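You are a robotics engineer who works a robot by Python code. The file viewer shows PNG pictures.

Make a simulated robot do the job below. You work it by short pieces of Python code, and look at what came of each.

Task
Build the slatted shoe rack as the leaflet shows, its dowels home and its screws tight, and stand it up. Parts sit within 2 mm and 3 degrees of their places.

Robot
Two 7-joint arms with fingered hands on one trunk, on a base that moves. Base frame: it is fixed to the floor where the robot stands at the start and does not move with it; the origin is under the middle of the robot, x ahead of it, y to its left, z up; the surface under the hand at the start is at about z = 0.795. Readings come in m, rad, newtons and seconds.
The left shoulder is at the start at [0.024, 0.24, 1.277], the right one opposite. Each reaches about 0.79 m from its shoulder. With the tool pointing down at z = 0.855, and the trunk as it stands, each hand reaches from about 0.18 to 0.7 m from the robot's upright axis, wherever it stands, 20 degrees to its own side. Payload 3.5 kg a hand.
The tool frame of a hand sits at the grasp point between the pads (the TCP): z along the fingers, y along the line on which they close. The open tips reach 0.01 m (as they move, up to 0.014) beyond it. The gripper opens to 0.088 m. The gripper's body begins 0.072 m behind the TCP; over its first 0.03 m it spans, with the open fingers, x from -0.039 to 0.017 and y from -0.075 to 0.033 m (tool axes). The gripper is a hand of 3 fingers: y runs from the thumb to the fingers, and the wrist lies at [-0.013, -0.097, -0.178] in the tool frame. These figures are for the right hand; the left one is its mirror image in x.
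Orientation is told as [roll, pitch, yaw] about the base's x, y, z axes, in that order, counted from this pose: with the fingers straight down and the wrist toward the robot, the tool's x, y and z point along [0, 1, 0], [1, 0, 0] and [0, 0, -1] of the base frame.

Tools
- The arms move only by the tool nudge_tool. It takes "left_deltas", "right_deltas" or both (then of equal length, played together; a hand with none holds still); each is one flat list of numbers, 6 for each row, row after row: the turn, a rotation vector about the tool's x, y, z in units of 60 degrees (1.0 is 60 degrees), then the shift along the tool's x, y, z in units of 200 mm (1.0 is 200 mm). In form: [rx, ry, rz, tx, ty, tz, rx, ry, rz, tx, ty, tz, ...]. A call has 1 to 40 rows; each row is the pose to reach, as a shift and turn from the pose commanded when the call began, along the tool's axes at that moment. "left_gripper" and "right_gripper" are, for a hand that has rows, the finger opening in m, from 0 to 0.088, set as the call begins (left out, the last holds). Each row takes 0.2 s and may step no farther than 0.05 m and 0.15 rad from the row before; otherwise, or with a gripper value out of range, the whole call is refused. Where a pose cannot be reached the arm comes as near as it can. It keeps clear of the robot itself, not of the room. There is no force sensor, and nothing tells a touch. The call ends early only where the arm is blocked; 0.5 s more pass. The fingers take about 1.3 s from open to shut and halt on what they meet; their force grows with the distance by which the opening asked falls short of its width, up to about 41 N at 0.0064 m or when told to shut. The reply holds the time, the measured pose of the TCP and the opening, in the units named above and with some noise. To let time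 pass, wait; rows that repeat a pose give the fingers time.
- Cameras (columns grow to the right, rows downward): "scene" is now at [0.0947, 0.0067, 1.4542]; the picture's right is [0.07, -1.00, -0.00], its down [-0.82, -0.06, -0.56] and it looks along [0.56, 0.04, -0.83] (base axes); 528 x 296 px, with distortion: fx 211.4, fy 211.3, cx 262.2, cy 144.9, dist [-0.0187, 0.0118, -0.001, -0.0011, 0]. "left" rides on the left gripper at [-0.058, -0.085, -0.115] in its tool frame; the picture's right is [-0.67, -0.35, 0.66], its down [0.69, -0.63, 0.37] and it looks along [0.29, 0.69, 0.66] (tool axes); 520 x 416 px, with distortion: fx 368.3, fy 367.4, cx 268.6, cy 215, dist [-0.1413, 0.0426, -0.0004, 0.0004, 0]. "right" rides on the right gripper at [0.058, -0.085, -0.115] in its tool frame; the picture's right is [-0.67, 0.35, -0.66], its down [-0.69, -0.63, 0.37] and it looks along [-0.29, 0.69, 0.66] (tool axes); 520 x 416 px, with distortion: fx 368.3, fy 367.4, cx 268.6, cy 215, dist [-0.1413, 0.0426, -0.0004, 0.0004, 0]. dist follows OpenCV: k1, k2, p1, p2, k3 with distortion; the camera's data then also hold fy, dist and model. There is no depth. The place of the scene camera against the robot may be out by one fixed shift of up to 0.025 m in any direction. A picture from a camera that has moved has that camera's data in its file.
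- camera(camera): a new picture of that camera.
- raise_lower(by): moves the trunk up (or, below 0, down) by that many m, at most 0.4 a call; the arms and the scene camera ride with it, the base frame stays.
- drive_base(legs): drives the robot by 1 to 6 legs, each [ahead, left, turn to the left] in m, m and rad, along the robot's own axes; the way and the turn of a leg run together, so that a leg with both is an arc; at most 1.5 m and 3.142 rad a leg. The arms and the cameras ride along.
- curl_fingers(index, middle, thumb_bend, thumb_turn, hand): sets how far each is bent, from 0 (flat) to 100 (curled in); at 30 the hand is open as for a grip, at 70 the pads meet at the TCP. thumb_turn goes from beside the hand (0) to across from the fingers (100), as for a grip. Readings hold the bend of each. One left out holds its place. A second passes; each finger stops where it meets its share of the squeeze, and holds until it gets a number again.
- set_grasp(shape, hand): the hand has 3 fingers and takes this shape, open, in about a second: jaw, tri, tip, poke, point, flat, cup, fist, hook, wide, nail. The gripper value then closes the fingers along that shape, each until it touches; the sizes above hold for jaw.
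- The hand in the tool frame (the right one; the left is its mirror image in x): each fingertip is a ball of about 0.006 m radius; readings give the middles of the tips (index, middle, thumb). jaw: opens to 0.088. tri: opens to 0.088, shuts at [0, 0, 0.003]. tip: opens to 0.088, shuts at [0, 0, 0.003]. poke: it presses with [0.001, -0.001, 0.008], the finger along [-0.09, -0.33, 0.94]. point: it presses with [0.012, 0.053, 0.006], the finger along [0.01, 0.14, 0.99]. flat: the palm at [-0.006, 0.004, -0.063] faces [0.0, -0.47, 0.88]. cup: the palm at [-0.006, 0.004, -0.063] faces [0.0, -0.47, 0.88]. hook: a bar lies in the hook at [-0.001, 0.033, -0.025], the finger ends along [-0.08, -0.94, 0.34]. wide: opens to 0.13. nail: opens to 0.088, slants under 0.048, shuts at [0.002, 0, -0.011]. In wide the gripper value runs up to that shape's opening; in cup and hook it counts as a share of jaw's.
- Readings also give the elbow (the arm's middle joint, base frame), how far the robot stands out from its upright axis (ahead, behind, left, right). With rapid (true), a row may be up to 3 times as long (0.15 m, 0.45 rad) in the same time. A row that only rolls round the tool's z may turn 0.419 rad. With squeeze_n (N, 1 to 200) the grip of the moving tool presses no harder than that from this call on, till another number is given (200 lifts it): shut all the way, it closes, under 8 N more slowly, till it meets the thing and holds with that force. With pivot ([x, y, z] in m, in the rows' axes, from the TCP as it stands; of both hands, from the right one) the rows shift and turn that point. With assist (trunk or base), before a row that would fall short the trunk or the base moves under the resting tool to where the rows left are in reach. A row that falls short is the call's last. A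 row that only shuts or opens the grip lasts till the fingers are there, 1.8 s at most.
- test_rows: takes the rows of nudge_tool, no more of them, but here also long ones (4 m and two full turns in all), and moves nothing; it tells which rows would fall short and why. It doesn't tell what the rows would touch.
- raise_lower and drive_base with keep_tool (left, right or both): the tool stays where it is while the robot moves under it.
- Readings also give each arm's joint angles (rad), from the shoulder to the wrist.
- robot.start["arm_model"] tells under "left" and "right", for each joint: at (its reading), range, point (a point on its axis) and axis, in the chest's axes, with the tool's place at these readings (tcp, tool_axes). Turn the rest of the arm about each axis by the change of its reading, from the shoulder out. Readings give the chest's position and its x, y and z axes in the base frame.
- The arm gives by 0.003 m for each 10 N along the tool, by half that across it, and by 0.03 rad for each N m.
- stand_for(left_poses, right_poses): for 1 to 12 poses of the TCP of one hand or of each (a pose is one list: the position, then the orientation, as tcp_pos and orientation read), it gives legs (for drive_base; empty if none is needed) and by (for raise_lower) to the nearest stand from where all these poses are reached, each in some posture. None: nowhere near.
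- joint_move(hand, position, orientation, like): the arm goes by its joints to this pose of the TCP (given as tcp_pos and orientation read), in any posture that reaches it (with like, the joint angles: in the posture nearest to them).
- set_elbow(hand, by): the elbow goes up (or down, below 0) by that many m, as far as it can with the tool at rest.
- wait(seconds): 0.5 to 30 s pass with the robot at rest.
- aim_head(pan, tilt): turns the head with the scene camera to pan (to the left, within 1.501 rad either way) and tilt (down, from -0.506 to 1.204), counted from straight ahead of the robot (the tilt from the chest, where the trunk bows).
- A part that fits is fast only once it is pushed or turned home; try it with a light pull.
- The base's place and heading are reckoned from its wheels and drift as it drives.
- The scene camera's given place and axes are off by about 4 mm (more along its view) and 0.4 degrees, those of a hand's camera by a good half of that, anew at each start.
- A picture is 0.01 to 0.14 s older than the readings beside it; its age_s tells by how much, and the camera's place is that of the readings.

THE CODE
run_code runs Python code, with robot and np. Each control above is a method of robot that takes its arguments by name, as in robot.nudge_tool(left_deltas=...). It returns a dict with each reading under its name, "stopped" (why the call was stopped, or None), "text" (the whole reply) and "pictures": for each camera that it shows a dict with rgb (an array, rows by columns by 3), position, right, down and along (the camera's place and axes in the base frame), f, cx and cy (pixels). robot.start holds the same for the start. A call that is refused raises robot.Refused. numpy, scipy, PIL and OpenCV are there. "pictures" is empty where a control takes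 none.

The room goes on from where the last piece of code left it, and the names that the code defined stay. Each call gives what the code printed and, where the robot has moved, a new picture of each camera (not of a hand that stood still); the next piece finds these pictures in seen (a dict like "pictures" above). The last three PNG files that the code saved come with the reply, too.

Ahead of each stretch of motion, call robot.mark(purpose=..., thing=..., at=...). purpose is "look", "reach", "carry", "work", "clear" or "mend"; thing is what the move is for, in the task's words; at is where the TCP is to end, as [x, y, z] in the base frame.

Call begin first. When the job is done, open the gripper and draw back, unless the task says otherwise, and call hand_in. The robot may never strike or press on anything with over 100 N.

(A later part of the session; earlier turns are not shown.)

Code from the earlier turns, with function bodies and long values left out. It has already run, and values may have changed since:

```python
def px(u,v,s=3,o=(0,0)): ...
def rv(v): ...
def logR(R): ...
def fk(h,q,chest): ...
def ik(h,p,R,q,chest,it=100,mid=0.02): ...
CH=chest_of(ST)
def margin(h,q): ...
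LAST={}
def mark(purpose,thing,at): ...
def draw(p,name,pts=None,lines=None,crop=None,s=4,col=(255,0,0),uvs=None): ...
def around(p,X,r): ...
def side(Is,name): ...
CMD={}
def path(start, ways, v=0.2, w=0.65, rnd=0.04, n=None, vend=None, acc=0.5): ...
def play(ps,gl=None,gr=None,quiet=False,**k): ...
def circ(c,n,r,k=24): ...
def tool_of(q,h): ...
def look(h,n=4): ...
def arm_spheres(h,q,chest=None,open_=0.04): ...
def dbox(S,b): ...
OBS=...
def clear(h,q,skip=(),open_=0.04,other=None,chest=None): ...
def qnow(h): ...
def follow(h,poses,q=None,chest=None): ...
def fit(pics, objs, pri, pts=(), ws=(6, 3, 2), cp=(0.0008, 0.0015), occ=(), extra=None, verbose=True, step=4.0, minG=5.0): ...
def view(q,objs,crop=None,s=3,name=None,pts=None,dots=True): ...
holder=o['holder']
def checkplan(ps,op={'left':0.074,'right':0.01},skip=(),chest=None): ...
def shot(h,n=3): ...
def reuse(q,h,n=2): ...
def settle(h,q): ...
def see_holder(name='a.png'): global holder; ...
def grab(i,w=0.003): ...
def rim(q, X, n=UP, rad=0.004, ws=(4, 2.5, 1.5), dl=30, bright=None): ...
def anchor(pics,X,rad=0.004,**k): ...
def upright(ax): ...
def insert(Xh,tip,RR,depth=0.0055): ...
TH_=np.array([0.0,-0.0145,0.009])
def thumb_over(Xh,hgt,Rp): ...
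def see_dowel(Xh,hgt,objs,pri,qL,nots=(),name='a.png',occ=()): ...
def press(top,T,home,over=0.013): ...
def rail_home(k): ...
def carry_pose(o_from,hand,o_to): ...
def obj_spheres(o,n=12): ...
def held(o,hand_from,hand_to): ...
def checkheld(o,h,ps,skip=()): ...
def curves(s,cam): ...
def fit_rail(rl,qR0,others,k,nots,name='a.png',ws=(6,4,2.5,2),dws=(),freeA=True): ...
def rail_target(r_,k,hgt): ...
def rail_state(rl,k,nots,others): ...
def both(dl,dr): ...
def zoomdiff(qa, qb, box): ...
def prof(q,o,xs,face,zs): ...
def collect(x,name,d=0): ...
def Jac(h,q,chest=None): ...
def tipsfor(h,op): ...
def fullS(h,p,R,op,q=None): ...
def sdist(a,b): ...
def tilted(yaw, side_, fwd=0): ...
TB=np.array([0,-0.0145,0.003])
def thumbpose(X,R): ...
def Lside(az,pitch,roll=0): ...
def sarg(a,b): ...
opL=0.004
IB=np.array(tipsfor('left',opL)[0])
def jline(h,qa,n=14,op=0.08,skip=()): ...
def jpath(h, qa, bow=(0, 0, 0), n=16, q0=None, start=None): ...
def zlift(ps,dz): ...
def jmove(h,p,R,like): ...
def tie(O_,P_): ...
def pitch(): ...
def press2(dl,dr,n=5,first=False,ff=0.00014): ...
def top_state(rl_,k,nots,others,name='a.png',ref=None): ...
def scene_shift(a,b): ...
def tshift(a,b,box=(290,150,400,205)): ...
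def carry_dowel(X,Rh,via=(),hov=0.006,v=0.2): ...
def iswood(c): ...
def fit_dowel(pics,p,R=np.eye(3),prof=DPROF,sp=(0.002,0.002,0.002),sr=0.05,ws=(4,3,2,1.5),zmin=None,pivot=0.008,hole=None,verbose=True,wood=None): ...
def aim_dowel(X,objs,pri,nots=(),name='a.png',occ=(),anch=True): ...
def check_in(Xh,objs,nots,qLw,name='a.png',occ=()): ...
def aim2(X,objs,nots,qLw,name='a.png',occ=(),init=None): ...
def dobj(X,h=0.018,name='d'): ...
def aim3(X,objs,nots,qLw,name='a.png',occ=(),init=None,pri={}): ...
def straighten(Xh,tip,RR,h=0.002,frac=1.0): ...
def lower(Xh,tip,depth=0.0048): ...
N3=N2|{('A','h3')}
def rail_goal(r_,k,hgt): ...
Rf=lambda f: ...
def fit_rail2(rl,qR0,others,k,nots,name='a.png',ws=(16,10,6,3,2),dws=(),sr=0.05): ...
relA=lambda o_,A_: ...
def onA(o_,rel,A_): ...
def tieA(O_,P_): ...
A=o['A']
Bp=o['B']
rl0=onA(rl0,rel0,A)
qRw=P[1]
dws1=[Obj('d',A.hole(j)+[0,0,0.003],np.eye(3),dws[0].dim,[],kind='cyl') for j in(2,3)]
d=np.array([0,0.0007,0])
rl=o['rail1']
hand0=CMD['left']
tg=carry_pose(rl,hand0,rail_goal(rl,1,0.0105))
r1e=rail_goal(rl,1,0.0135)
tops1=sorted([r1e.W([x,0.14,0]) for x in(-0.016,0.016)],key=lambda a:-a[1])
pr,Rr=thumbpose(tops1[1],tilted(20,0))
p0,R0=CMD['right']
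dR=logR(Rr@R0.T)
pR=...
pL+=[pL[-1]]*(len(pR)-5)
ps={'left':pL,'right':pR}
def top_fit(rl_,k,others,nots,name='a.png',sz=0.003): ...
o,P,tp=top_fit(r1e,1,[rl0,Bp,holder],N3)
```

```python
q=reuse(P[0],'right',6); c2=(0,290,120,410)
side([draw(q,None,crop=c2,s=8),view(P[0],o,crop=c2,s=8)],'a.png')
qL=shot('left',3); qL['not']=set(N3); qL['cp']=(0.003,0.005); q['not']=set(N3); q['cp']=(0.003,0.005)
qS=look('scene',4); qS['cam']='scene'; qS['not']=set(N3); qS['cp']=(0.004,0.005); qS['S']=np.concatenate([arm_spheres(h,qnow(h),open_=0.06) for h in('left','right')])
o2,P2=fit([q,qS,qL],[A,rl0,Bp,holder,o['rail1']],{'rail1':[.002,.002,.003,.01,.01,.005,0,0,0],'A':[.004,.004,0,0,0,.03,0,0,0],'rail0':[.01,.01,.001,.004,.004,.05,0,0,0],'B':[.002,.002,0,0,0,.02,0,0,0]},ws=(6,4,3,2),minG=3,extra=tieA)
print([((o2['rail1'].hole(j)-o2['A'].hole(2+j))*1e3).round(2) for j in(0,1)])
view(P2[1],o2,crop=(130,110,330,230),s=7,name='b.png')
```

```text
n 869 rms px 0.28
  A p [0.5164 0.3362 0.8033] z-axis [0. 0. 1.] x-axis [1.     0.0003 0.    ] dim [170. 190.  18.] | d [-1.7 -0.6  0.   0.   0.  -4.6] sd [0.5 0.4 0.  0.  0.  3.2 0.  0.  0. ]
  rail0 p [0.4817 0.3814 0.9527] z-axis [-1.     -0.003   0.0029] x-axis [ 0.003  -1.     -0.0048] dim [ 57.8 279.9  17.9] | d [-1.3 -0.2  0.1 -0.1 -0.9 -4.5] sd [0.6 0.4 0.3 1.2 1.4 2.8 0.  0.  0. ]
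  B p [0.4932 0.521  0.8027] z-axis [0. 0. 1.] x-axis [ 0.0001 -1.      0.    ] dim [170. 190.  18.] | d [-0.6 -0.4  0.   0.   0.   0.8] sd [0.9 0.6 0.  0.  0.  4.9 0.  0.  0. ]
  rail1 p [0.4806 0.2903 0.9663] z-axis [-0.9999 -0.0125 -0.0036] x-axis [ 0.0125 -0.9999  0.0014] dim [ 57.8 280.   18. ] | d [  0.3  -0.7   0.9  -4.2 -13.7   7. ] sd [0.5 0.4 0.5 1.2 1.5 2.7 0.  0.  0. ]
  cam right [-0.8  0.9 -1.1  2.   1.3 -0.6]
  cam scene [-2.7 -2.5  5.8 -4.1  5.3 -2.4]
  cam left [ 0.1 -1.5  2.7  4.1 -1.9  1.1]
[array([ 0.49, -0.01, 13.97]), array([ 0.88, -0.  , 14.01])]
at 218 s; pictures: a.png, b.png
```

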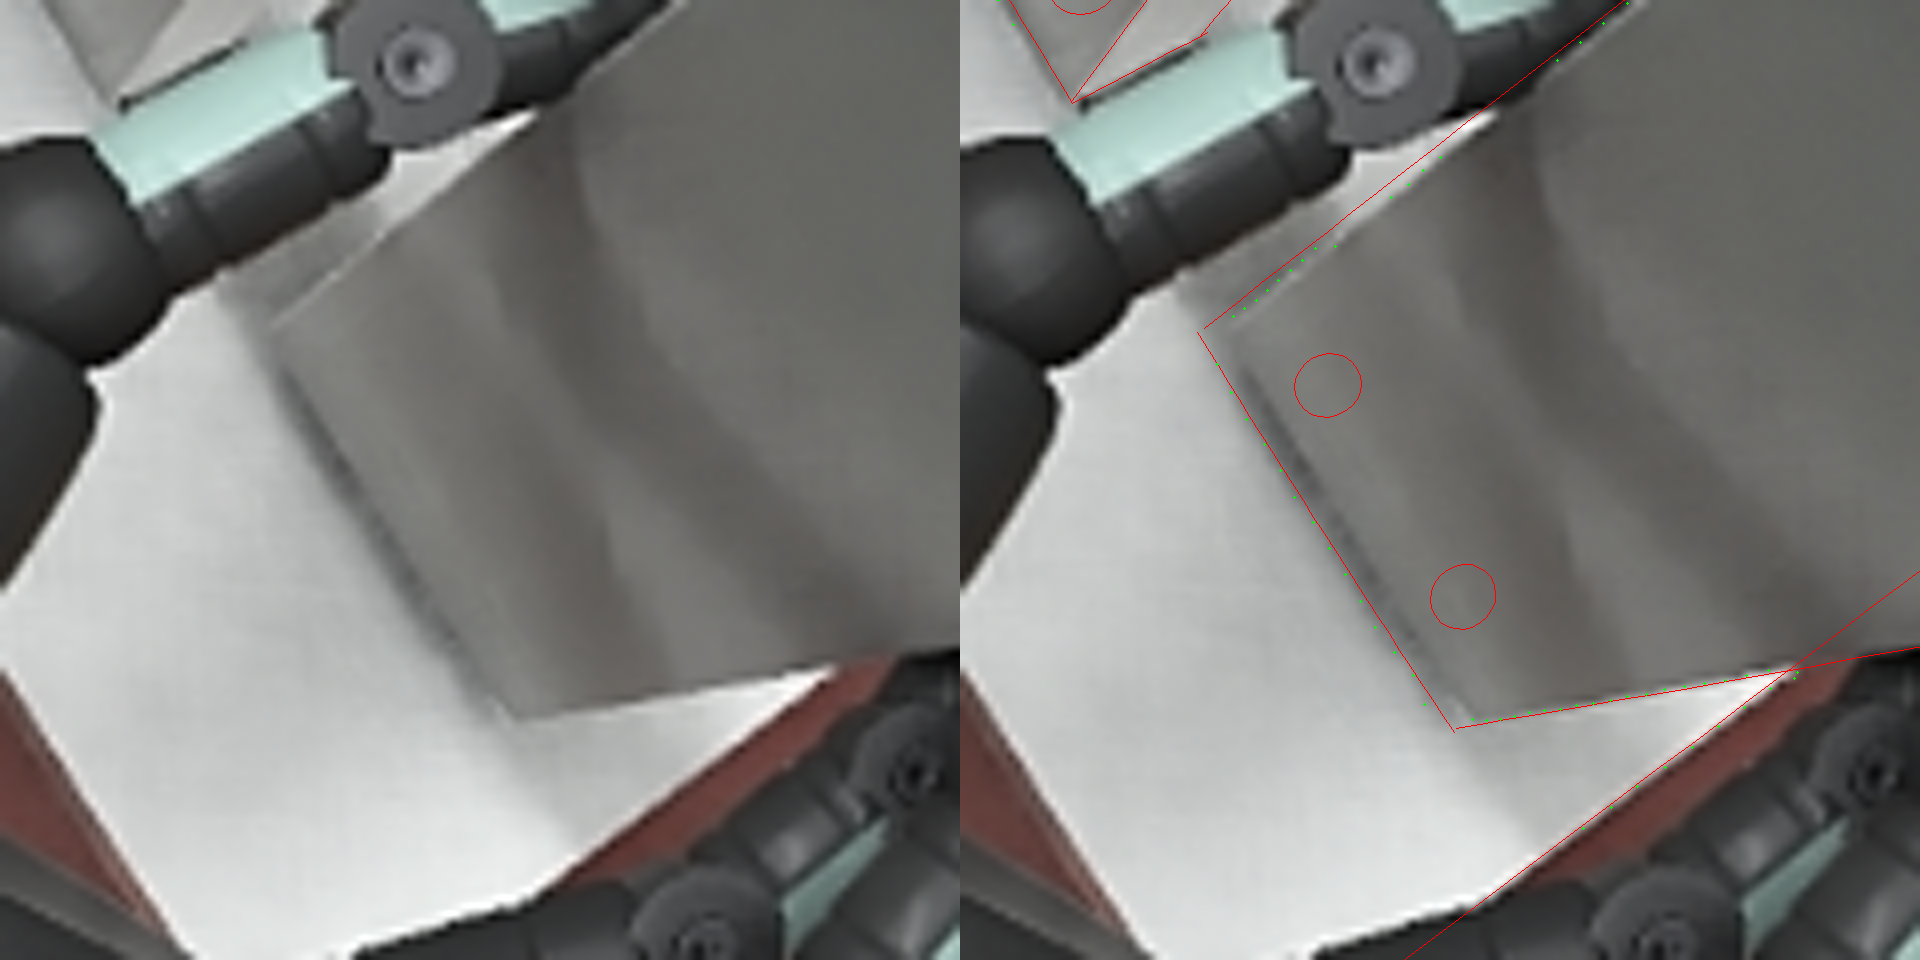

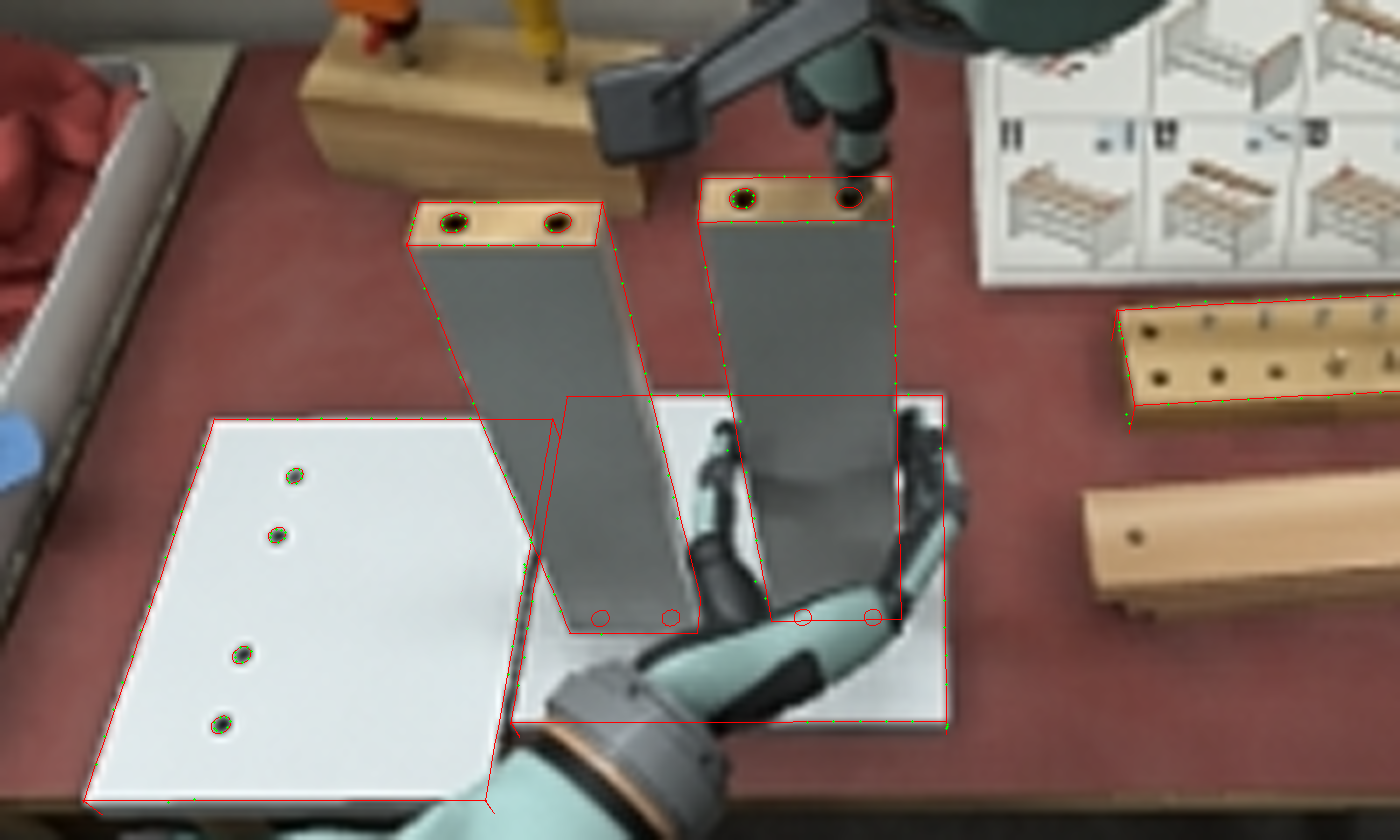

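```python
A=o2['A']; Bp=o2['B']; rl0=o2['rail0']; rel0=relA(rl0,A); rl=o2['rail1']
for k_,ob_ in(('A',A),('B',Bp),('rail0',rl0),('rail1',rl)): OBS[k_]=ob_.box()
aR=settle('right',P2[0]); settle('left',P2[2])
tops=sorted([rl.W([x,0.14,0]) for x in(-0.016,0.016)],key=lambda a:-a[1]); print(tops)
dz=np.array([0,0,-0.014])
pr,Rr=thumbpose(tops[1],tilted(20,0)); qr=qnow('right'); Sr=fullS('right',pr+dz,Rr,0.016,qr)
for az in (-65,-55,-45,-35,-20):
  for pt in (22,30):
    Rl=Lside(az,pt); pl=tops[0]+[0,0,0.006]-Rl@IB
    for q0_ in ([0.6,0.9,-0.7,1.9,-1.0,1.0,0.1],):
        ql,el=ik('left',pl+dz,Rl,np.array(q0_),CH,80); Sl=fullS('left',pl+dz,Rl,opL,ql)
        print(az,pt,sarg(Sr,Sl),ql.round(2),round(el,4),'rail0',dbox(Sl,rl0.box()).min().round(4))
```

```text
right true-cmd mm [-5.7 -0.8  1.2] mrad [ 4.7 -5.6  0.3]
left true-cmd mm [-1.3 -0.4  2. ] mrad [-0.3 -1.1 -5.5]
[array([0.4799, 0.3065, 1.1063]), array([0.4803, 0.2745, 1.1063])]
-65 22 (np.float64(0.0079), 1, 20) [ 0.84  0.93 -0.85  1.83 -1.1   1.11  0.26] 0.0 rail0 0.0104
-65 30 (np.float64(0.0073), 1, 20) [ 0.94  0.95 -0.93  1.83 -1.14  1.13  0.41] 0.0 rail0 0.0146
-55 22 (np.float64(0.0091), 22, 11) [ 0.78  0.99 -0.85  1.97 -1.14  0.85  0.5 ] 0.0 rail0 0.0081
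-55 30 (np.float64(0.0073), 22, 11) [ 0.91  1.02 -0.93  1.97 -1.19  0.88  0.66] 0.0001 rail0 0.0117
-45 22 (np.float64(0.0079), 23, 12) [ 0.79  1.07 -0.92  2.11 -1.24  0.55  0.81] 0.0 rail0 0.0073
-45 30 (np.float64(0.0056), 23, 12) [ 0.93  1.09 -1.01  2.1  -1.3   0.6   0.99] 0.0001 rail0 0.0103
-35 22 (np.float64(0.0052), 23, 12) [ 1.02  1.18 -1.26  2.24 -1.83  0.14  1.71] 0.0001 rail0 0.0069
-35 30 (np.float64(0.0032), 23, 12) [ 1.13  1.18 -1.29  2.22 -1.7   0.26  1.69] 0.0001 rail0 0.0097
-20 22 (np.float64(0.0012), 23, 13) [ 1.5   1.14 -1.84  2.38 -0.36 -0.64  0.84] 0.0 rail0 0.0072
-20 30 (np.float64(-0.0008), 23, 13) [ 1.75  1.1  -2.04  2.36 -0.34 -0.58  1.05] 0.0 rail0 0.0098
at 218 s; pictures: none, as the robot has not moved
```

```python
Rl=Lside(-62,26); pl=tops[0]+[0,0,0.006]-Rl@IB
p0,R0=CMD['left']; pback=p0+[-0.075,0.02,0.03]
pL=path(CMD['left'],[(p0+[-0.03,0,0.003],R0),(pback,R0)],rnd=0.015,v=0.16); Qb,_=follow('left',pL); print(Qb[-1].round(2),[clear('left',q,open_=0.07) for q in Qb])
qrp,_=ik('right',pr,Rr,qnow('right'),CH,60); Srr=arm_spheres('right',qrp,open_=0.016)
for off in ([-0.085,0.06,0.02],[-0.075,0.09,0.02],[-0.065,0.07,0.03]):
    pa=pl+off; qa,e=ik('left',pa,Rl,np.array([0.55,1.1,-0.6,2.1,-1.1,1.1,0.2]),CH,80); print(qa.round(2),e)
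    print([(fk('left',Qb[-1]+t*(qa-Qb[-1]),CH)[0].round(2).tolist(),clear('left',Qb[-1]+t*(qa-Qb[-1]),open_=0.07,other=Srr)) for t in np.linspace(0,1,9)])
    Qc,_=follow('left',path((pa,Rl),[(pl+[-0.015,0.02,0.018],Rl),(pl+[0,0,0.009],Rl)],n=7),q=qa); print([clear('left',q,open_=0.02,other=Srr) for q in Qc])
```

```text
[ 0.4   0.76 -1.47  2.23 -0.93 -1.09  0.38] [(0.005, 'rail1'), (0.009, 'rail1'), (0.026, 'rail1'), (0.044, 'rail1'), (0.056, 'rail1'), (0.06, 'rail1')]
[ 0.58  1.23 -0.59  2.23 -1.09  1.06  0.47] 7.056580050581796e-05
[([0.4, 0.31, 1.0], (0.06, 'rail1')), ([0.42, 0.3, 1.01], (0.036, 'rail0')), ([0.44, 0.3, 1.02], (0.019, 'rail0')), ([0.45, 0.3, 1.04], (0.01, 'rail1')), ([0.45, 0.3, 1.06], (0.009, 'rail0')), ([0.44, 0.31, 1.08], (0.003, 'rail0')), ([0.43, 0.33, 1.1], (0.001, 'rail0')), ([0.42, 0.35, 1.12], (0.023, 'rail0')), ([0.4, 0.37, 1.14], (0.049, 'rail0'))]
[(0.062, 'rail0'), (0.053, 'rail0'), (0.042, 'rail0'), (0.029, 'rail1'), (0.016, 'rail1'), (0.01, 'rail1'), (0.008, 'other')]
[ 0.53  1.28 -0.53  2.17 -1.03  1.16  0.34] 0.00011760044120059854
[([0.4, 0.31, 1.0], (0.06, 'rail1')), ([0.43, 0.31, 1.0], (0.034, 'rail0')), ([0.44, 0.31, 1.01], (0.012, 'rail0')), ([0.45, 0.31, 1.03], (-0.002, 'rail0')), ([0.46, 0.32, 1.04], (-0.009, 'rail0')), ([0.46, 0.33, 1.06], (-0.015, 'rail0')), ([0.45, 0.35, 1.09], (-0.012, 'rail0')), ([0.43, 0.37, 1.11], (0.012, 'rail0')), ([0.41, 0.4, 1.14], (0.044, 'rail0'))]
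[(0.055, 'rail0'), (0.048, 'rail0'), (0.04, 'rail0'), (0.032, 'rail1'), (0.017, 'rail1'), (0.011, 'rail1'), (0.008, 'other')]
[ 0.62  1.22 -0.57  2.15 -1.07  1.13  0.43] 9.490162956062692e-05
[([0.4, 0.31, 1.0], (0.06, 'rail1')), ([0.43, 0.3, 1.01], (0.034, 'rail0')), ([0.44, 0.3, 1.02], (0.015, 'rail0')), ([0.45, 0.3, 1.03], (0.009, 'rail0')), ([0.46, 0.31, 1.05], (-0.001, 'rail0')), ([0.46, 0.32, 1.07], (-0.006, 'rail0')), ([0.45, 0.33, 1.1], (-0.003, 'rail0')), ([0.44, 0.35, 1.12], (0.022, 'rail0')), ([0.42, 0.38, 1.15], (0.049, 'rail0'))]
[(0.056, 'rail0'), (0.051, 'rail0'), (0.043, 'rail0'), (0.027, 'rail1'), (0.015, 'rail1'), (0.01, 'rail1'), (0.008, 'other')]
at 218 s; pictures: none, as the robot has not moved
```

```python
out=[]
for yr in (20,35,50,65):
 for tr in (0,8):
  pr,Rr=thumbpose(tops[1]+dz,tilted(yr,-tr)); qr,er=ik('right',pr,Rr,qnow('right'),CH,60); Sr=fullS('right',pr,Rr,0.016,qr)
  for az in (-15,-5,5,15):
   for pt in (14,20):
    for ro in (-25,0,25):
      Rl=Lside(az,pt,ro); pl=tops[0]+dz+[0,0,0.006]-Rl@IB; ql,el=ik('left',pl,Rl,np.array([0.7,0.9,-1.5,2.3,-0.7,-0.9,0.4]),CH,80)
      if el>1e-3 or er>1e-3: continue
      Sl=fullS('left',pl,Rl,opL,ql); rb=rl.copy(); rb.p=rl.p+dz
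      out.append((sarg(Sr,Sl),yr,tr,az,pt,ro,ql.round(2),round(margin('left',ql),2),round(margin('right',qr),2),dbox(Sl,rl0.box()).min().round(4),dbox(Sl[2:],rb.box()).min().round(4)))
out.sort(key=lambda a:-a[0][0])
for a in out[:24]: print(*a)
```

```text
(np.float64(0.0075), 1, 10) 35 8 -15 14 -25 [ 0.68  1.   -1.21  2.36 -0.64 -0.72  0.86] 0.16 0.41 -0.0003 -0.002
(np.float64(0.0063), 1, 10) 35 8 -15 20 -25 [ 0.75  1.03 -1.22  2.39 -0.41 -0.75  0.79] 0.12 0.41 0.0005 -0.0019
(np.float64(0.0062), 22, 2) 35 0 -15 14 -25 [ 0.68  1.   -1.21  2.36 -0.64 -0.72  0.86] 0.16 0.45 -0.0003 -0.002
(np.float64(0.0059), 22, 2) 20 8 -15 14 -25 [ 0.68  1.   -1.21  2.36 -0.64 -0.72  0.86] 0.16 0.39 -0.0003 -0.002
(np.float64(0.0056), 22, 12) 35 8 -15 14 0 [ 1.01  1.1  -1.4   2.42 -0.18 -0.74  0.37] 0.1 0.41 0.0057 0.0004
(np.float64(0.0053), 2, 10) 35 0 -15 20 -25 [ 0.75  1.03 -1.22  2.39 -0.41 -0.75  0.79] 0.12 0.45 0.0005 -0.0019
(np.float64(0.0051), 22, 2) 20 8 -15 20 -25 [ 0.75  1.03 -1.22  2.39 -0.41 -0.75  0.79] 0.12 0.39 0.0005 -0.0019
(np.float64(0.0046), 1, 10) 35 8 -15 20 0 [ 1.1   1.11 -1.42  2.42  0.   -0.72  0.35] 0.09 0.41 0.0074 0.0014
(np.float64(0.0042), 22, 3) 35 8 -5 14 -25 [ 0.62  0.88 -1.2   2.39 -0.47 -1.    0.72] 0.12 0.41 0.0059 -0.0017
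(np.float64(0.004), 22, 2) 20 0 -15 14 -25 [ 0.68  1.   -1.21  2.36 -0.64 -0.72  0.86] 0.16 0.45 -0.0003 -0.002
(np.float64(0.0036), 22, 12) 35 0 -15 14 0 [ 1.01  1.1  -1.4   2.42 -0.18 -0.74  0.37] 0.1 0.45 0.0057 0.0004
(np.float64(0.0035), 22, 12) 20 8 -15 14 0 [ 1.01  1.1  -1.4   2.42 -0.18 -0.74  0.37] 0.1 0.39 0.0057 0.0004
(np.float64(0.0033), 22, 3) 35 8 -5 20 -25 [ 0.67  0.9  -1.18  2.43 -0.27 -1.05  0.69] 0.09 0.41 0.0066 -0.0016
(np.float64(0.0032), 22, 2) 20 0 -15 20 -25 [ 0.75  1.03 -1.22  2.39 -0.41 -0.75  0.79] 0.12 0.45 0.0005 -0.0019
(np.float64(0.0027), 22, 12) 35 0 -15 20 0 [ 1.1   1.11 -1.42  2.42  0.   -0.72  0.35] 0.09 0.45 0.0074 0.0014
(np.float64(0.0026), 22, 3) 35 0 -5 14 -25 [ 0.62  0.88 -1.2   2.39 -0.47 -1.    0.72] 0.12 0.45 0.0059 -0.0017
(np.float64(0.0025), 23, 13) 20 8 -15 20 0 [ 1.1   1.11 -1.42  2.42  0.   -0.72  0.35] 0.09 0.39 0.0074 0.0014
(np.float64(0.0024), 22, 12) 35 8 -15 14 25 [ 1.37  1.08 -1.61  2.44  0.28 -0.85 -0.03] 0.07 0.41 0.0184 -0.0016
(np.float64(0.0024), 23, 13) 35 8 -5 14 0 [ 0.92  0.98 -1.33  2.46 -0.01 -1.08  0.34] 0.05 0.41 0.0094 -0.0006
(np.float64(0.0021), 22, 3) 20 8 -5 14 -25 [ 0.62  0.88 -1.2   2.39 -0.47 -1.    0.72] 0.12 0.39 0.0059 -0.0017
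(np.float64(0.0016), 22, 3) 35 0 -5 20 -25 [ 0.67  0.9  -1.18  2.43 -0.27 -1.05  0.69] 0.09 0.45 0.0066 -0.0016
(np.float64(0.0015), 22, 12) 35 8 -15 20 25 [ 1.48  1.09 -1.65  2.42  0.43 -0.77 -0.05] 0.09 0.41 0.0201 -0.0007
(np.float64(0.0014), 23, 13) 35 8 -5 20 0 [ 0.99  0.99 -1.32  2.47  0.16 -1.08  0.35] 0.05 0.41 0.0105 0.0004
(np.float64(0.0011), 23, 13) 20 0 -15 14 0 [ 1.01  1.1  -1.4   2.42 -0.18 -0.74  0.37] 0.1 0.45 0.0057 0.0004
at 218 s; pictures: none, as the robot has not moved
```

```python
def through(h,q0,ppath,qa,Rend,sub=6,wt=np.array([.3,.3,.3,.3,1,1.5,1]),blend=0.3):
    # positions given; the turn follows what a plain joint motion toward qa would do, then blends into Rend
    q=q0.copy(); N=len(ppath); P0=[fk(h,q0,CH)[0]]+list(ppath); out=[]; L=np.r_[0,np.cumsum(np.linalg.norm(np.diff(P0,axis=0),axis=1)+0.004)]
    for i in range(N):
        for k in range(sub):
            tgt=P0[i]+(P0[i+1]-P0[i])*(k+1)/sub; p,R,pts,axs=fk(h,q,CH); J=Jac(h,q); nv=np.linalg.svd(J)[2][-1]
            s0=L[i]+(L[i+1]-L[i])*k/sub; des=(qa-q)*(L[i+1]-L[i])/sub/(L[-1]-s0)
            Cc=np.r_[J[:3],nv[None]]; b=np.r_[tgt-p,0]; Wi=np.diag(1/wt**2)
            q=q+des+Wi@Cc.T@np.linalg.solve(Cc@Wi@Cc.T+1e-9*np.eye(4),b-Cc@des)
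        out.append((np.array(P0[i+1]),fk(h,q,CH)[1]))
    e=logR(Rend@out[-1][1].T); print('turn left over',np.linalg.norm(e).round(3))
    return [(p,rv(e*np.clip(((i+1)/N-1+blend)/blend,0,1)**1.5)@R) for i,(p,R) in enumerate(out)]
Rl=Lside(-62,26); pl=tops[0]+[0,0,0.006]-Rl@IB; pr,Rr=thumbpose(tops[1],tilted(20,0))
p0,R0=CMD['left']; pre=[(p0+[-0.008,0,0.001],R0),(p0+[-0.024,0,0.003],R0)]
qs_=follow('left',pre)[0][-1]; qe,_=ik('left',pl+[0,0,0.009],Rl,np.array([0.84,0.93,-0.85,1.83,-1.1,1.11,0.26]),CH,60)
pp_=[p for p,_ in path((pre[-1][0],R0),[(np.array([0.415,0.30,1.01]),R0),(np.array([0.41,0.33,1.15]),R0),(pl+[-0.015,0.018,0.022],R0),(pl+[0,0,0.009],R0)],n=17,rnd=0.04,acc=0.2)]
pL=pre+through('left',qs_,pp_,qe,Rl)
print([round(np.linalg.norm(logR(b[1]@a[1].T)),2) for a,b in zip(pL,pL[1:])])
Q,E=follow('left',pL); print(Q.round(2)); print([clear('left',q,open_=0.06 if i<10 else 0.02,other=Srr) for i,q in enumerate(Q)])
for k in range(6): print(follow('left',pL,q=qnow('left')+np.random.randn(7)*0.03)[0][-1].round(2))
```

```text
turn left over 0.463
[np.float64(0.0), np.float64(0.06), np.float64(0.12), np.float64(0.15), np.float64(0.13), np.float64(0.11), np.float64(0.11), np.float64(0.1), np.float64(0.08), np.float64(0.07), np.float64(0.09), np.float64(0.07), np.float64(0.06), np.float64(0.06), np.float64(0.09), np.float64(0.11), np.float64(0.12), np.float64(0.12)]
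[[ 0.51  0.66 -1.41  1.98 -0.93 -0.99  0.5 ]
 [ 0.48  0.66 -1.42  2.02 -0.93 -1.01  0.47]
 [ 0.51  0.71 -1.44  2.05 -0.94 -0.96  0.47]
 [ 0.58  0.8  -1.48  2.12 -0.95 -0.86  0.48]
 [ 0.66  0.91 -1.53  2.2  -0.96 -0.72  0.48]
 [ 0.75  1.   -1.55  2.27 -0.98 -0.59  0.48]
 [ 0.84  1.08 -1.57  2.32 -0.99 -0.45  0.49]
 [ 0.94  1.15 -1.57  2.35 -1.01 -0.31  0.49]
 [ 1.02  1.22 -1.55  2.38 -1.03 -0.17  0.5 ]
 [ 1.07  1.27 -1.5   2.4  -1.05 -0.03  0.51]
 [ 1.08  1.31 -1.41  2.41 -1.05  0.12  0.5 ]
 [ 1.15  1.35 -1.37  2.42 -1.05  0.26  0.47]
 [ 1.22  1.37 -1.36  2.4  -1.05  0.38  0.46]
 [ 1.28  1.36 -1.35  2.35 -1.05  0.48  0.45]
 [ 1.3   1.32 -1.33  2.27 -1.01  0.58  0.42]
 [ 1.3   1.27 -1.32  2.16 -0.95  0.68  0.38]
 [ 1.28  1.2  -1.3   2.04 -0.89  0.78  0.34]
 [ 1.25  1.13 -1.28  1.95 -0.82  0.85  0.3 ]
 [ 1.16  1.11 -1.22  1.9  -0.73  0.87  0.24]]
[(0.0, 'rail1'), (0.01, 'rail1'), (0.012, 'rail1'), (0.017, 'rail1'), (0.025, 'rail1'), (0.03, 'rail1'), (0.032, 'rail1'), (0.031, 'rail1'), (0.03, 'rail1'), (0.03, 'rail0'), (0.04, 'rail1'), (0.046, 'rail1'), (0.051, 'rail1'), (0.05, 'rail1'), (0.042, 'rail1'), (0.027, 'rail1'), (0.016, 'rail1'), (0.009, 'rail1'), (0.008, 'other')]
[ 1.17  1.11 -1.24  1.91 -0.71  0.86  0.23]
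[ 1.14  1.1  -1.2   1.9  -0.75  0.88  0.26]
[ 1.19  1.11 -1.25  1.91 -0.69  0.86  0.22]
[ 1.18  1.11 -1.24  1.91 -0.71  0.86  0.23]
[ 1.15  1.1  -1.21  1.9  -0.74  0.87  0.25]
[ 1.17  1.11 -1.23  1.91 -0.72  0.86  0.24]
at 218 s; pictures: none, as the robot has not moved
```

```python
RRp=CMD['right'][1]; tR=CMD['right'][0]+(tops[1]+[0,0,0.0055]-(aR[0]+aR[1]@TB))
mark('work','second rail',tR)
play({'right':path(CMD['right'],[(tR+[0,0,0.004],RRp),(tR-[0,0,0.003],RRp)],n=5,rnd=0.003)},quiet=True)
mark('reach','second rail',pl)
play({'left':[CMD['left']]},gl=0.072,quiet=True)
play({'left':pL[:5]},quiet=True)
play({'left':pL[5:]},gl=opL,squeeze_n=41)
LAST['left_fingertips']=tipsfor('left',opL)
qL=shot('left',2); qR=shot('right',2)
for q in (qL,qR): q['not']=set(N3); q['cp']=(0.003,0.005)
rl.p[2]-=0.001
o,P=fit([qL,qR],[A,Bp,holder,rl0,rl],{'rail1':[.001,.001,.002,.005,.005,.003,0,0,0]},ws=(10,5,3,2),minG=3)
aL=tool_of(P[0],'left'); aR=tool_of(P[1],'right'); rl=o['rail1']; tops=sorted([rl.W([x,0.14,0]) for x in(-0.016,0.016)],key=lambda a:-a[1])
tl=np.array([aL[0]+aL[1]@np.array(t) for t in tipsfor('left',opL)]); tr=np.array([aR[0]+aR[1]@np.array(t) for t in LAST['right_fingertips']])
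print((tl[0]-tops[0])*1e3,(tr[2]-tops[1])*1e3,[((rl.hole(j)-A.hole(2+j))*1e3).round(2) for j in(0,1)])
Is=[draw(q,None,lines=[l for l in rl.lines(q['position'])]+[circ(t,t-q['position'],0.006) for t in list(tl)+list(tr)],uvs=q['uvs'],crop=around(q,(tops[0]+tops[1])/2,85),s=5) for q in P]
side(Is,'a.png')
```

```text
["right joints allow a turn about the tool's z of: [1.396, -2.443]"]
["left joints allow a turn about the tool's z of: [4.712, -1.92]"]
["left joints allow a turn about the tool's z of: [2.094, -2.269]"]
left n 14 at [0.4854 0.316  1.1252] err mm [-1.3  5.3 -1.9] rot [ 0.001 -0.002  0.002] grip 0.0038 q [ 1.11  1.11 -1.15  1.92 -0.8   0.89  0.29]
["left joints allow a turn about the tool's z of: [2.269, -3.142]"]
n 437 rms px 0.35
  rail1 p [0.4784 0.2896 0.9611] z-axis [-0.9999 -0.0116  0.001 ] x-axis [ 0.0116 -0.9999 -0.0066] dim [ 57.8 280.   18. ] | d [-2.2 -0.7 -4.2  8.   4.7 -0.9] sd [0.1 0.1 0.2 1.2 1.1 1.9 0.  0.  0. ]
  cam left [  3.7  -2.3  10.1 -18.7  -6.5   0.4]
  cam right [-1.6  8.1 -0.3  8.8  4.8  6. ]
[-2.0538 -2.7731 13.4897] [-1.072  -1.2225  9.5614] [array([-2.38,  0.36,  8.91]), array([-2.01,  0.36,  8.7 ])]
at 226 s; pictures: scene, right, left, a.png
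```

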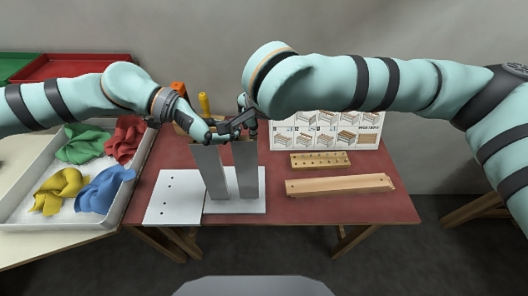

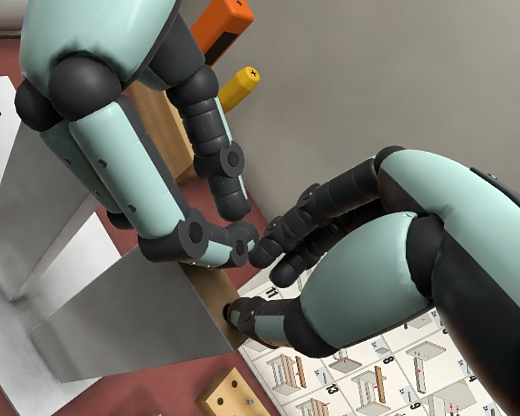

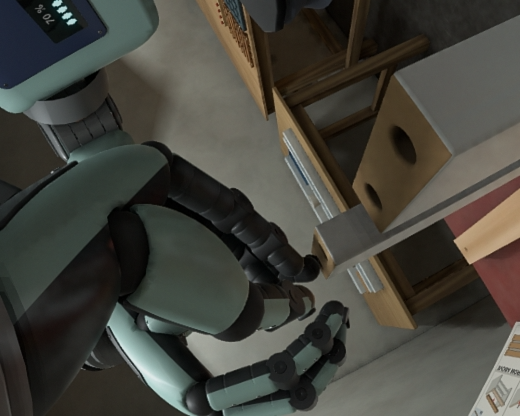

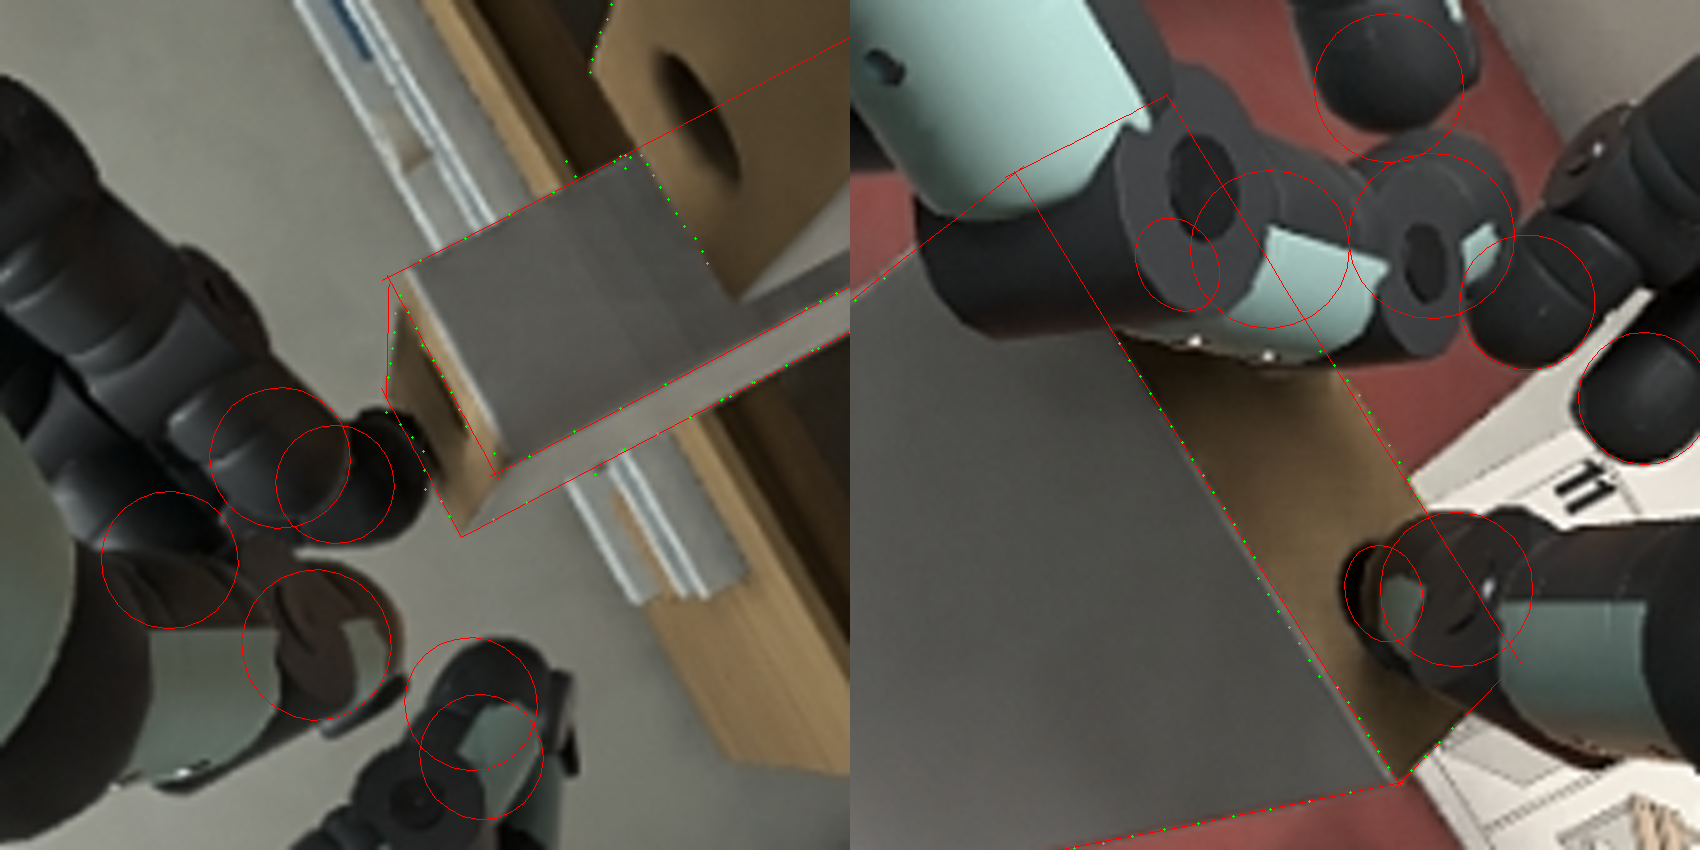

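```python
def fit_all(objs,pri,nots,ws=(10,6,4,3,2),cams=('left','right','scene'),extra=None,occ=(),op=0.02):
    qs=[]
    for c in cams:
        if c=='scene':
            q=look('scene',4); q['cam']='scene'; q['cp']=(0.004,0.005); q['S']=np.concatenate([arm_spheres(h,qnow(h),open_=op) for h in('left','right')])
        else: q=shot(c,3); q['cp']=(0.002,0.004)
        q['not']=set(nots); qs.append(q)
    return fit(qs,objs,pri,ws=ws,minG=3,extra=extra,occ=occ)
rl.p[2]=0.964
o,P=fit_all([A,Bp,holder,rl0,rl],{'rail1':[.003,.003,.003,.01,.01,.01,0,0,0],'A':[.004,.004,0,0,0,.03,0,0,0],'rail0':[.01,.01,.001,.004,.004,.05,0,0,0],'B':[.002,.002,0,0,0,.02,0,0,0]},N3,extra=tieA)
print([((o['rail1'].hole(j)-o['A'].hole(2+j))*1e3).round(2) for j in(0,1)])
view(P[0],o,s=2,name='a.png'); view(P[1],o,s=2,name='b.png'); view(P[2],o,crop=(130,110,330,230),s=7,name='c.png')
```

```text
n 722 rms px 0.32
  A p [0.5181 0.3374 0.8033] z-axis [0. 0. 1.] x-axis [1.     0.0091 0.    ] dim [170. 190.  18.] | d [1.7 1.2 0.  0.  0.  8.8] sd [0.5 0.3 0.  0.  0.  3.2 0.  0.  0. ]
  B p [0.4957 0.5218 0.8027] z-axis [0. 0. 1.] x-axis [ 0.0021 -1.      0.    ] dim [170. 190.  18.] | d [2.6 0.8 0.  0.  0.  2. ] sd [0.9 0.6 0.  0.  0.  4.  0.  0.  0. ]
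  rail0 p [0.4833 0.3829 0.9531] z-axis [-0.9999 -0.0141  0.0033] x-axis [ 0.0141 -0.9999 -0.0031] dim [ 57.8 279.9  17.9] | d [ 1.7  1.5  0.4 -1.7  0.4 11.2] sd [0.6 0.4 0.3 1.3 1.5 2.9 0.  0.  0. ]
  rail1 p [0.48   0.2911 0.9618] z-axis [-0.9999 -0.0112  0.004 ] x-axis [ 0.0112 -0.9999 -0.0031] dim [ 57.8 280.   18. ] | d [ 1.6  1.4 -2.2 -3.6  2.9 -0.5] sd [0.5 0.4 0.4 1.5 1.6 3.2 0.  0.  0. ]
  cam left [  3.2  -0.4   6.4 -15.1  -3.3  -3.3]
  cam right [-0.9  4.4  1.2  0.7  4.7  7.6]
  cam scene [-3.4  1.9  6.6  2.7  5.5  1.7]
[array([-3.12,  0.45,  9.48]), array([-3.06,  0.45,  9.38])]
at 226 s; pictures: a.png, b.png, c.png
```

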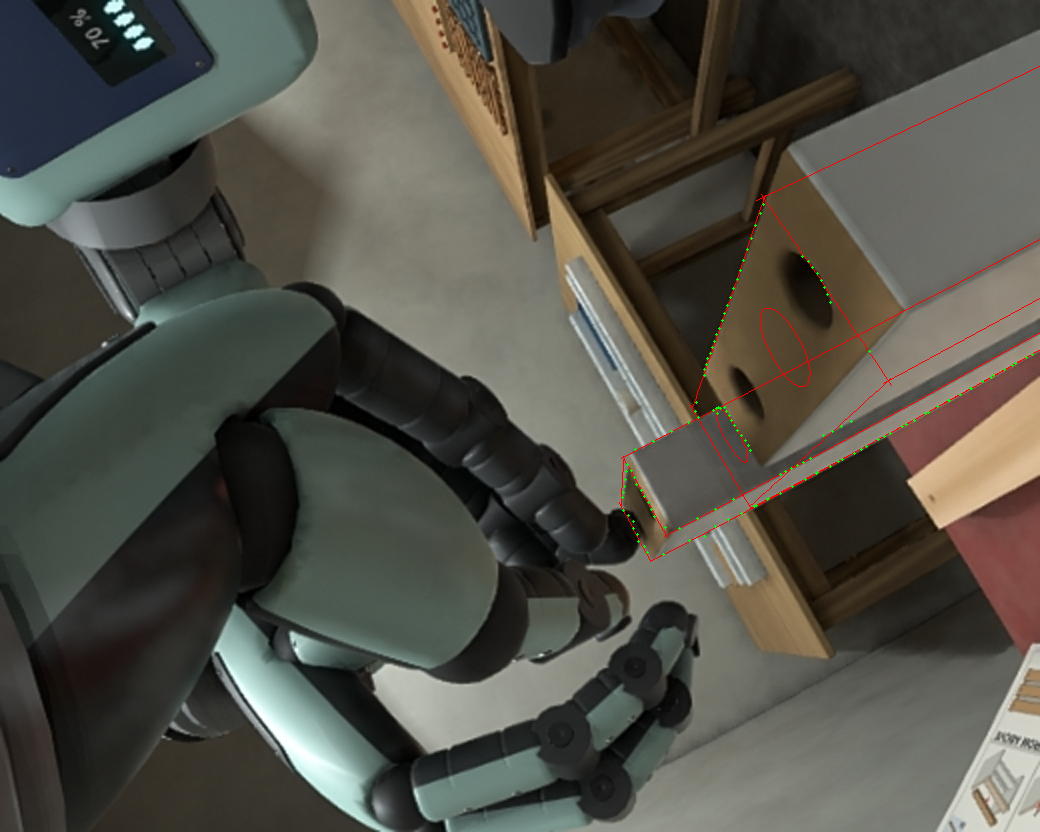

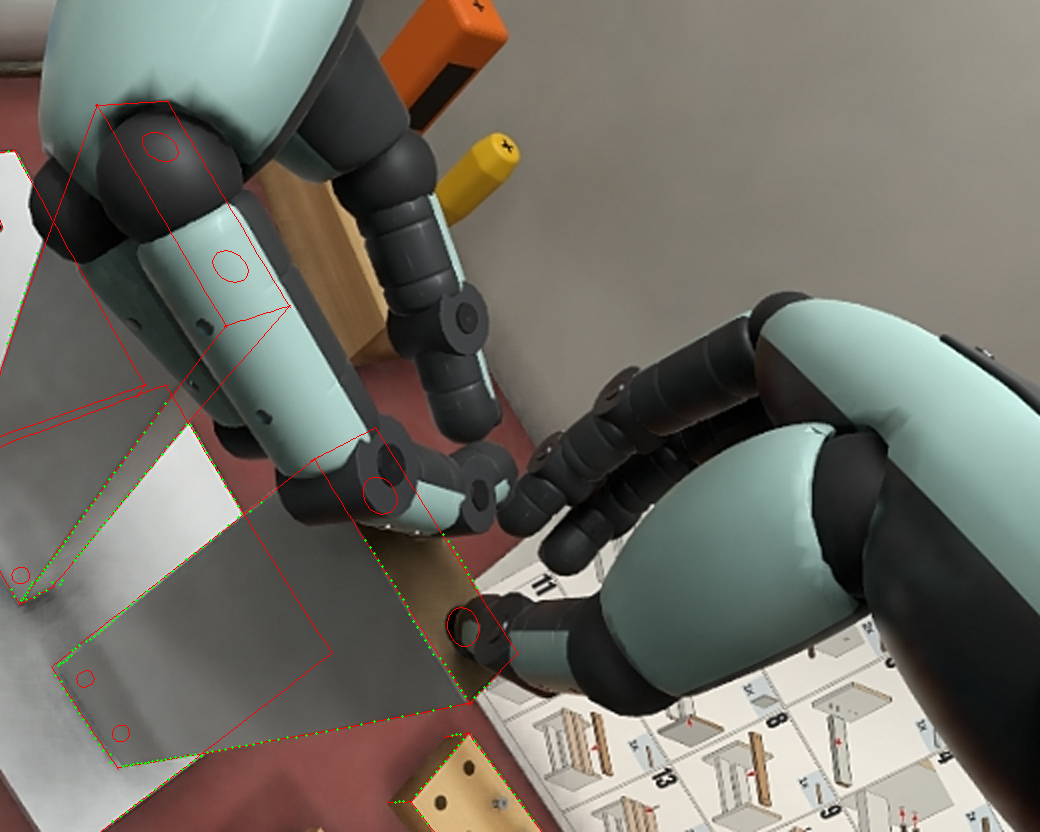

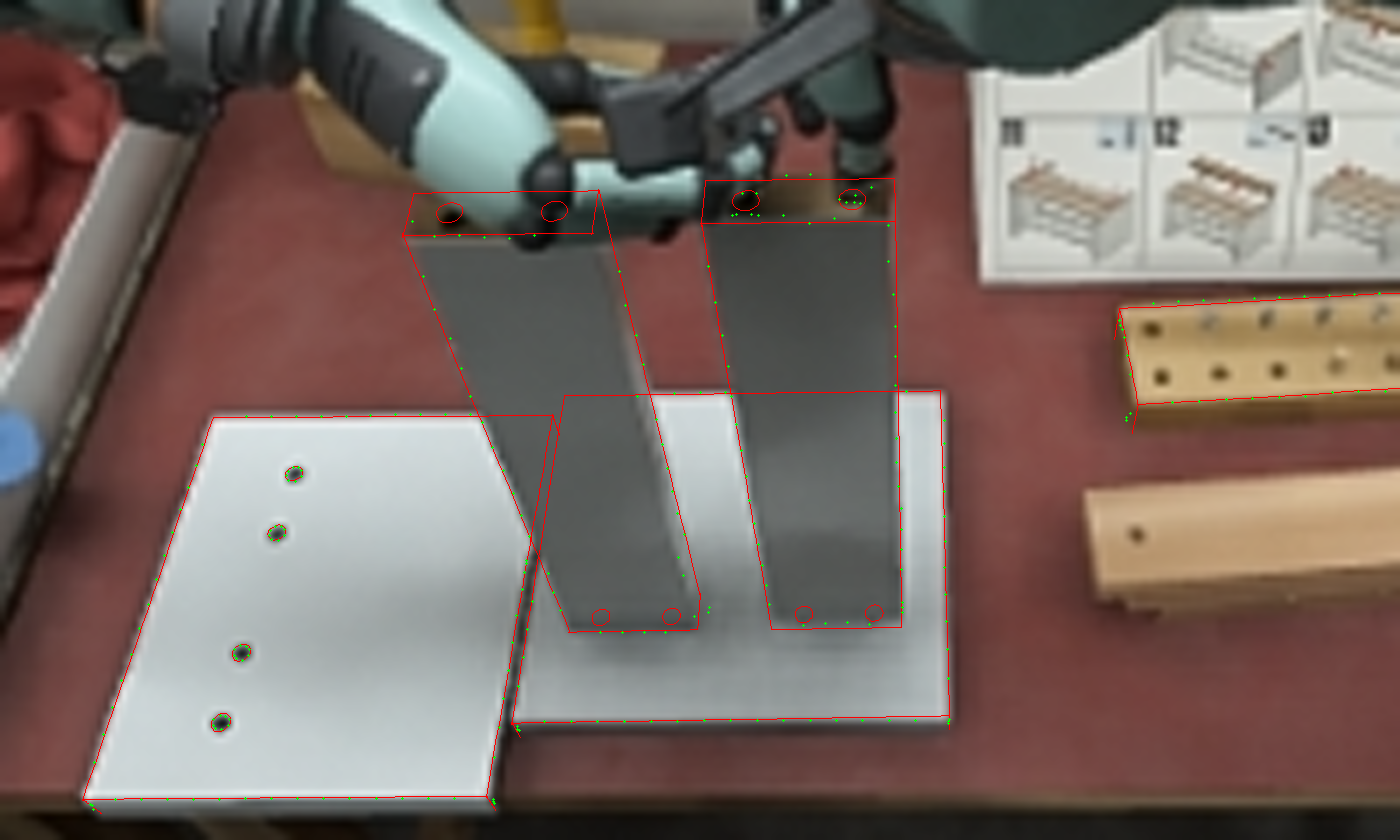

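```python
def corner_pts(ip,name,lst,s=2): return [(ip,(lambda o,c=c:o[name].W(c)),np.array(px(u,v,s))) for c,(u,v) in lst]
pts=corner_pts(0,'rail0',[([-0.0285,0.1397,0.0087],(787,146)),([-0.0285,0.1397,-0.0087],(906,309)),([0.0285,0.1397,-0.0087],(765,465))])
qs=[]
for c in ('left','right','scene'):
    if c=='scene': q=look('scene',4); q['cam']='scene'; q['cp']=(0.004,0.005); q['S']=np.concatenate([arm_spheres(h,qnow(h),open_=0.02) for h in('left','right')])
    else: q=shot(c,3); q['cp']=(0.003,0.004)
    q['not']=set(N3); qs.append(q)
q0=dict(qs[0]); q0['not']={'A','B','holder','rail0','rail1'}
_,Pp=fit([q0],[rl0],{},pts=pts,ws=(30,10),verbose=False); 
for a_ in('position','right','down','along'): qs[0][a_]=Pp[0][a_]
rl.p[2]=0.965; rl.p[0]=0.4806
o,P=fit(qs,[A,Bp,holder,rl0,rl],{'rail1':[.003,.003,.003,.01,.01,.01,0,0,0]},ws=(8,5,3,2),minG=3)
rl=o['rail1']; print([((rl.hole(j)-A.hole(2+j))*1e3).round(2) for j in(0,1)])
aL=tool_of(P[0],'left'); aR=tool_of(P[1],'right'); tops=sorted([rl.W([x,0.14,0]) for x in(-0.016,0.016)],key=lambda a:-a[1])
tl=np.array([aL[0]+aL[1]@np.array(t) for t in tipsfor('left',opL)]); tr=np.array([aR[0]+aR[1]@np.array(t) for t in LAST['right_fingertips']])
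print((tl[0]-tops[0])*1e3,(tr[2]-tops[1])*1e3, 'left true-cmd',(aL[0]-CMD['left'][0])*1e3)
Is=[draw(q,None,lines=[l for k in(rl,rl0) for l in k.lines(q['position'])]+[circ(t,t-q['position'],0.006) for t in list(tl)+list(tr)],uvs=q['uvs'],crop=around(q,(tops[0]+tops[1])/2+[0,0.01,0],110),s=4) for q in P[:2]]
side(Is,'a.png')
```

```text
n 817 rms px 0.26
  rail1 p [0.4819 0.2905 0.9642] z-axis [-1.     -0.001   0.0025] x-axis [ 0.001  -1.      0.0058] dim [ 57.8 280.   18. ] | d [  1.3   0.9  -0.8 -12.5   1.4 -10.6] sd [0.1 0.1 0.1 1.  1.1 1.7 0.  0.  0. ]
  cam left [ 1.  -0.7  1.6 -3.5  1.4 -3.3]
  cam right [ 2.3  2.1  2.5 -3.6 -5.1  2. ]
  cam scene [-1.5 -0.9  5.6 -2.   3.4 -2.7]
[array([ 1.11, -0.43, 11.73]), array([ 1.13, -0.43, 11.92])]
[-1.9694 -2.4394 15.121 ] [-0.0218 -1.6456  8.1711] left true-cmd [ 0.3554 -1.5831 -2.1256]
at 226 s; pictures: a.png
```

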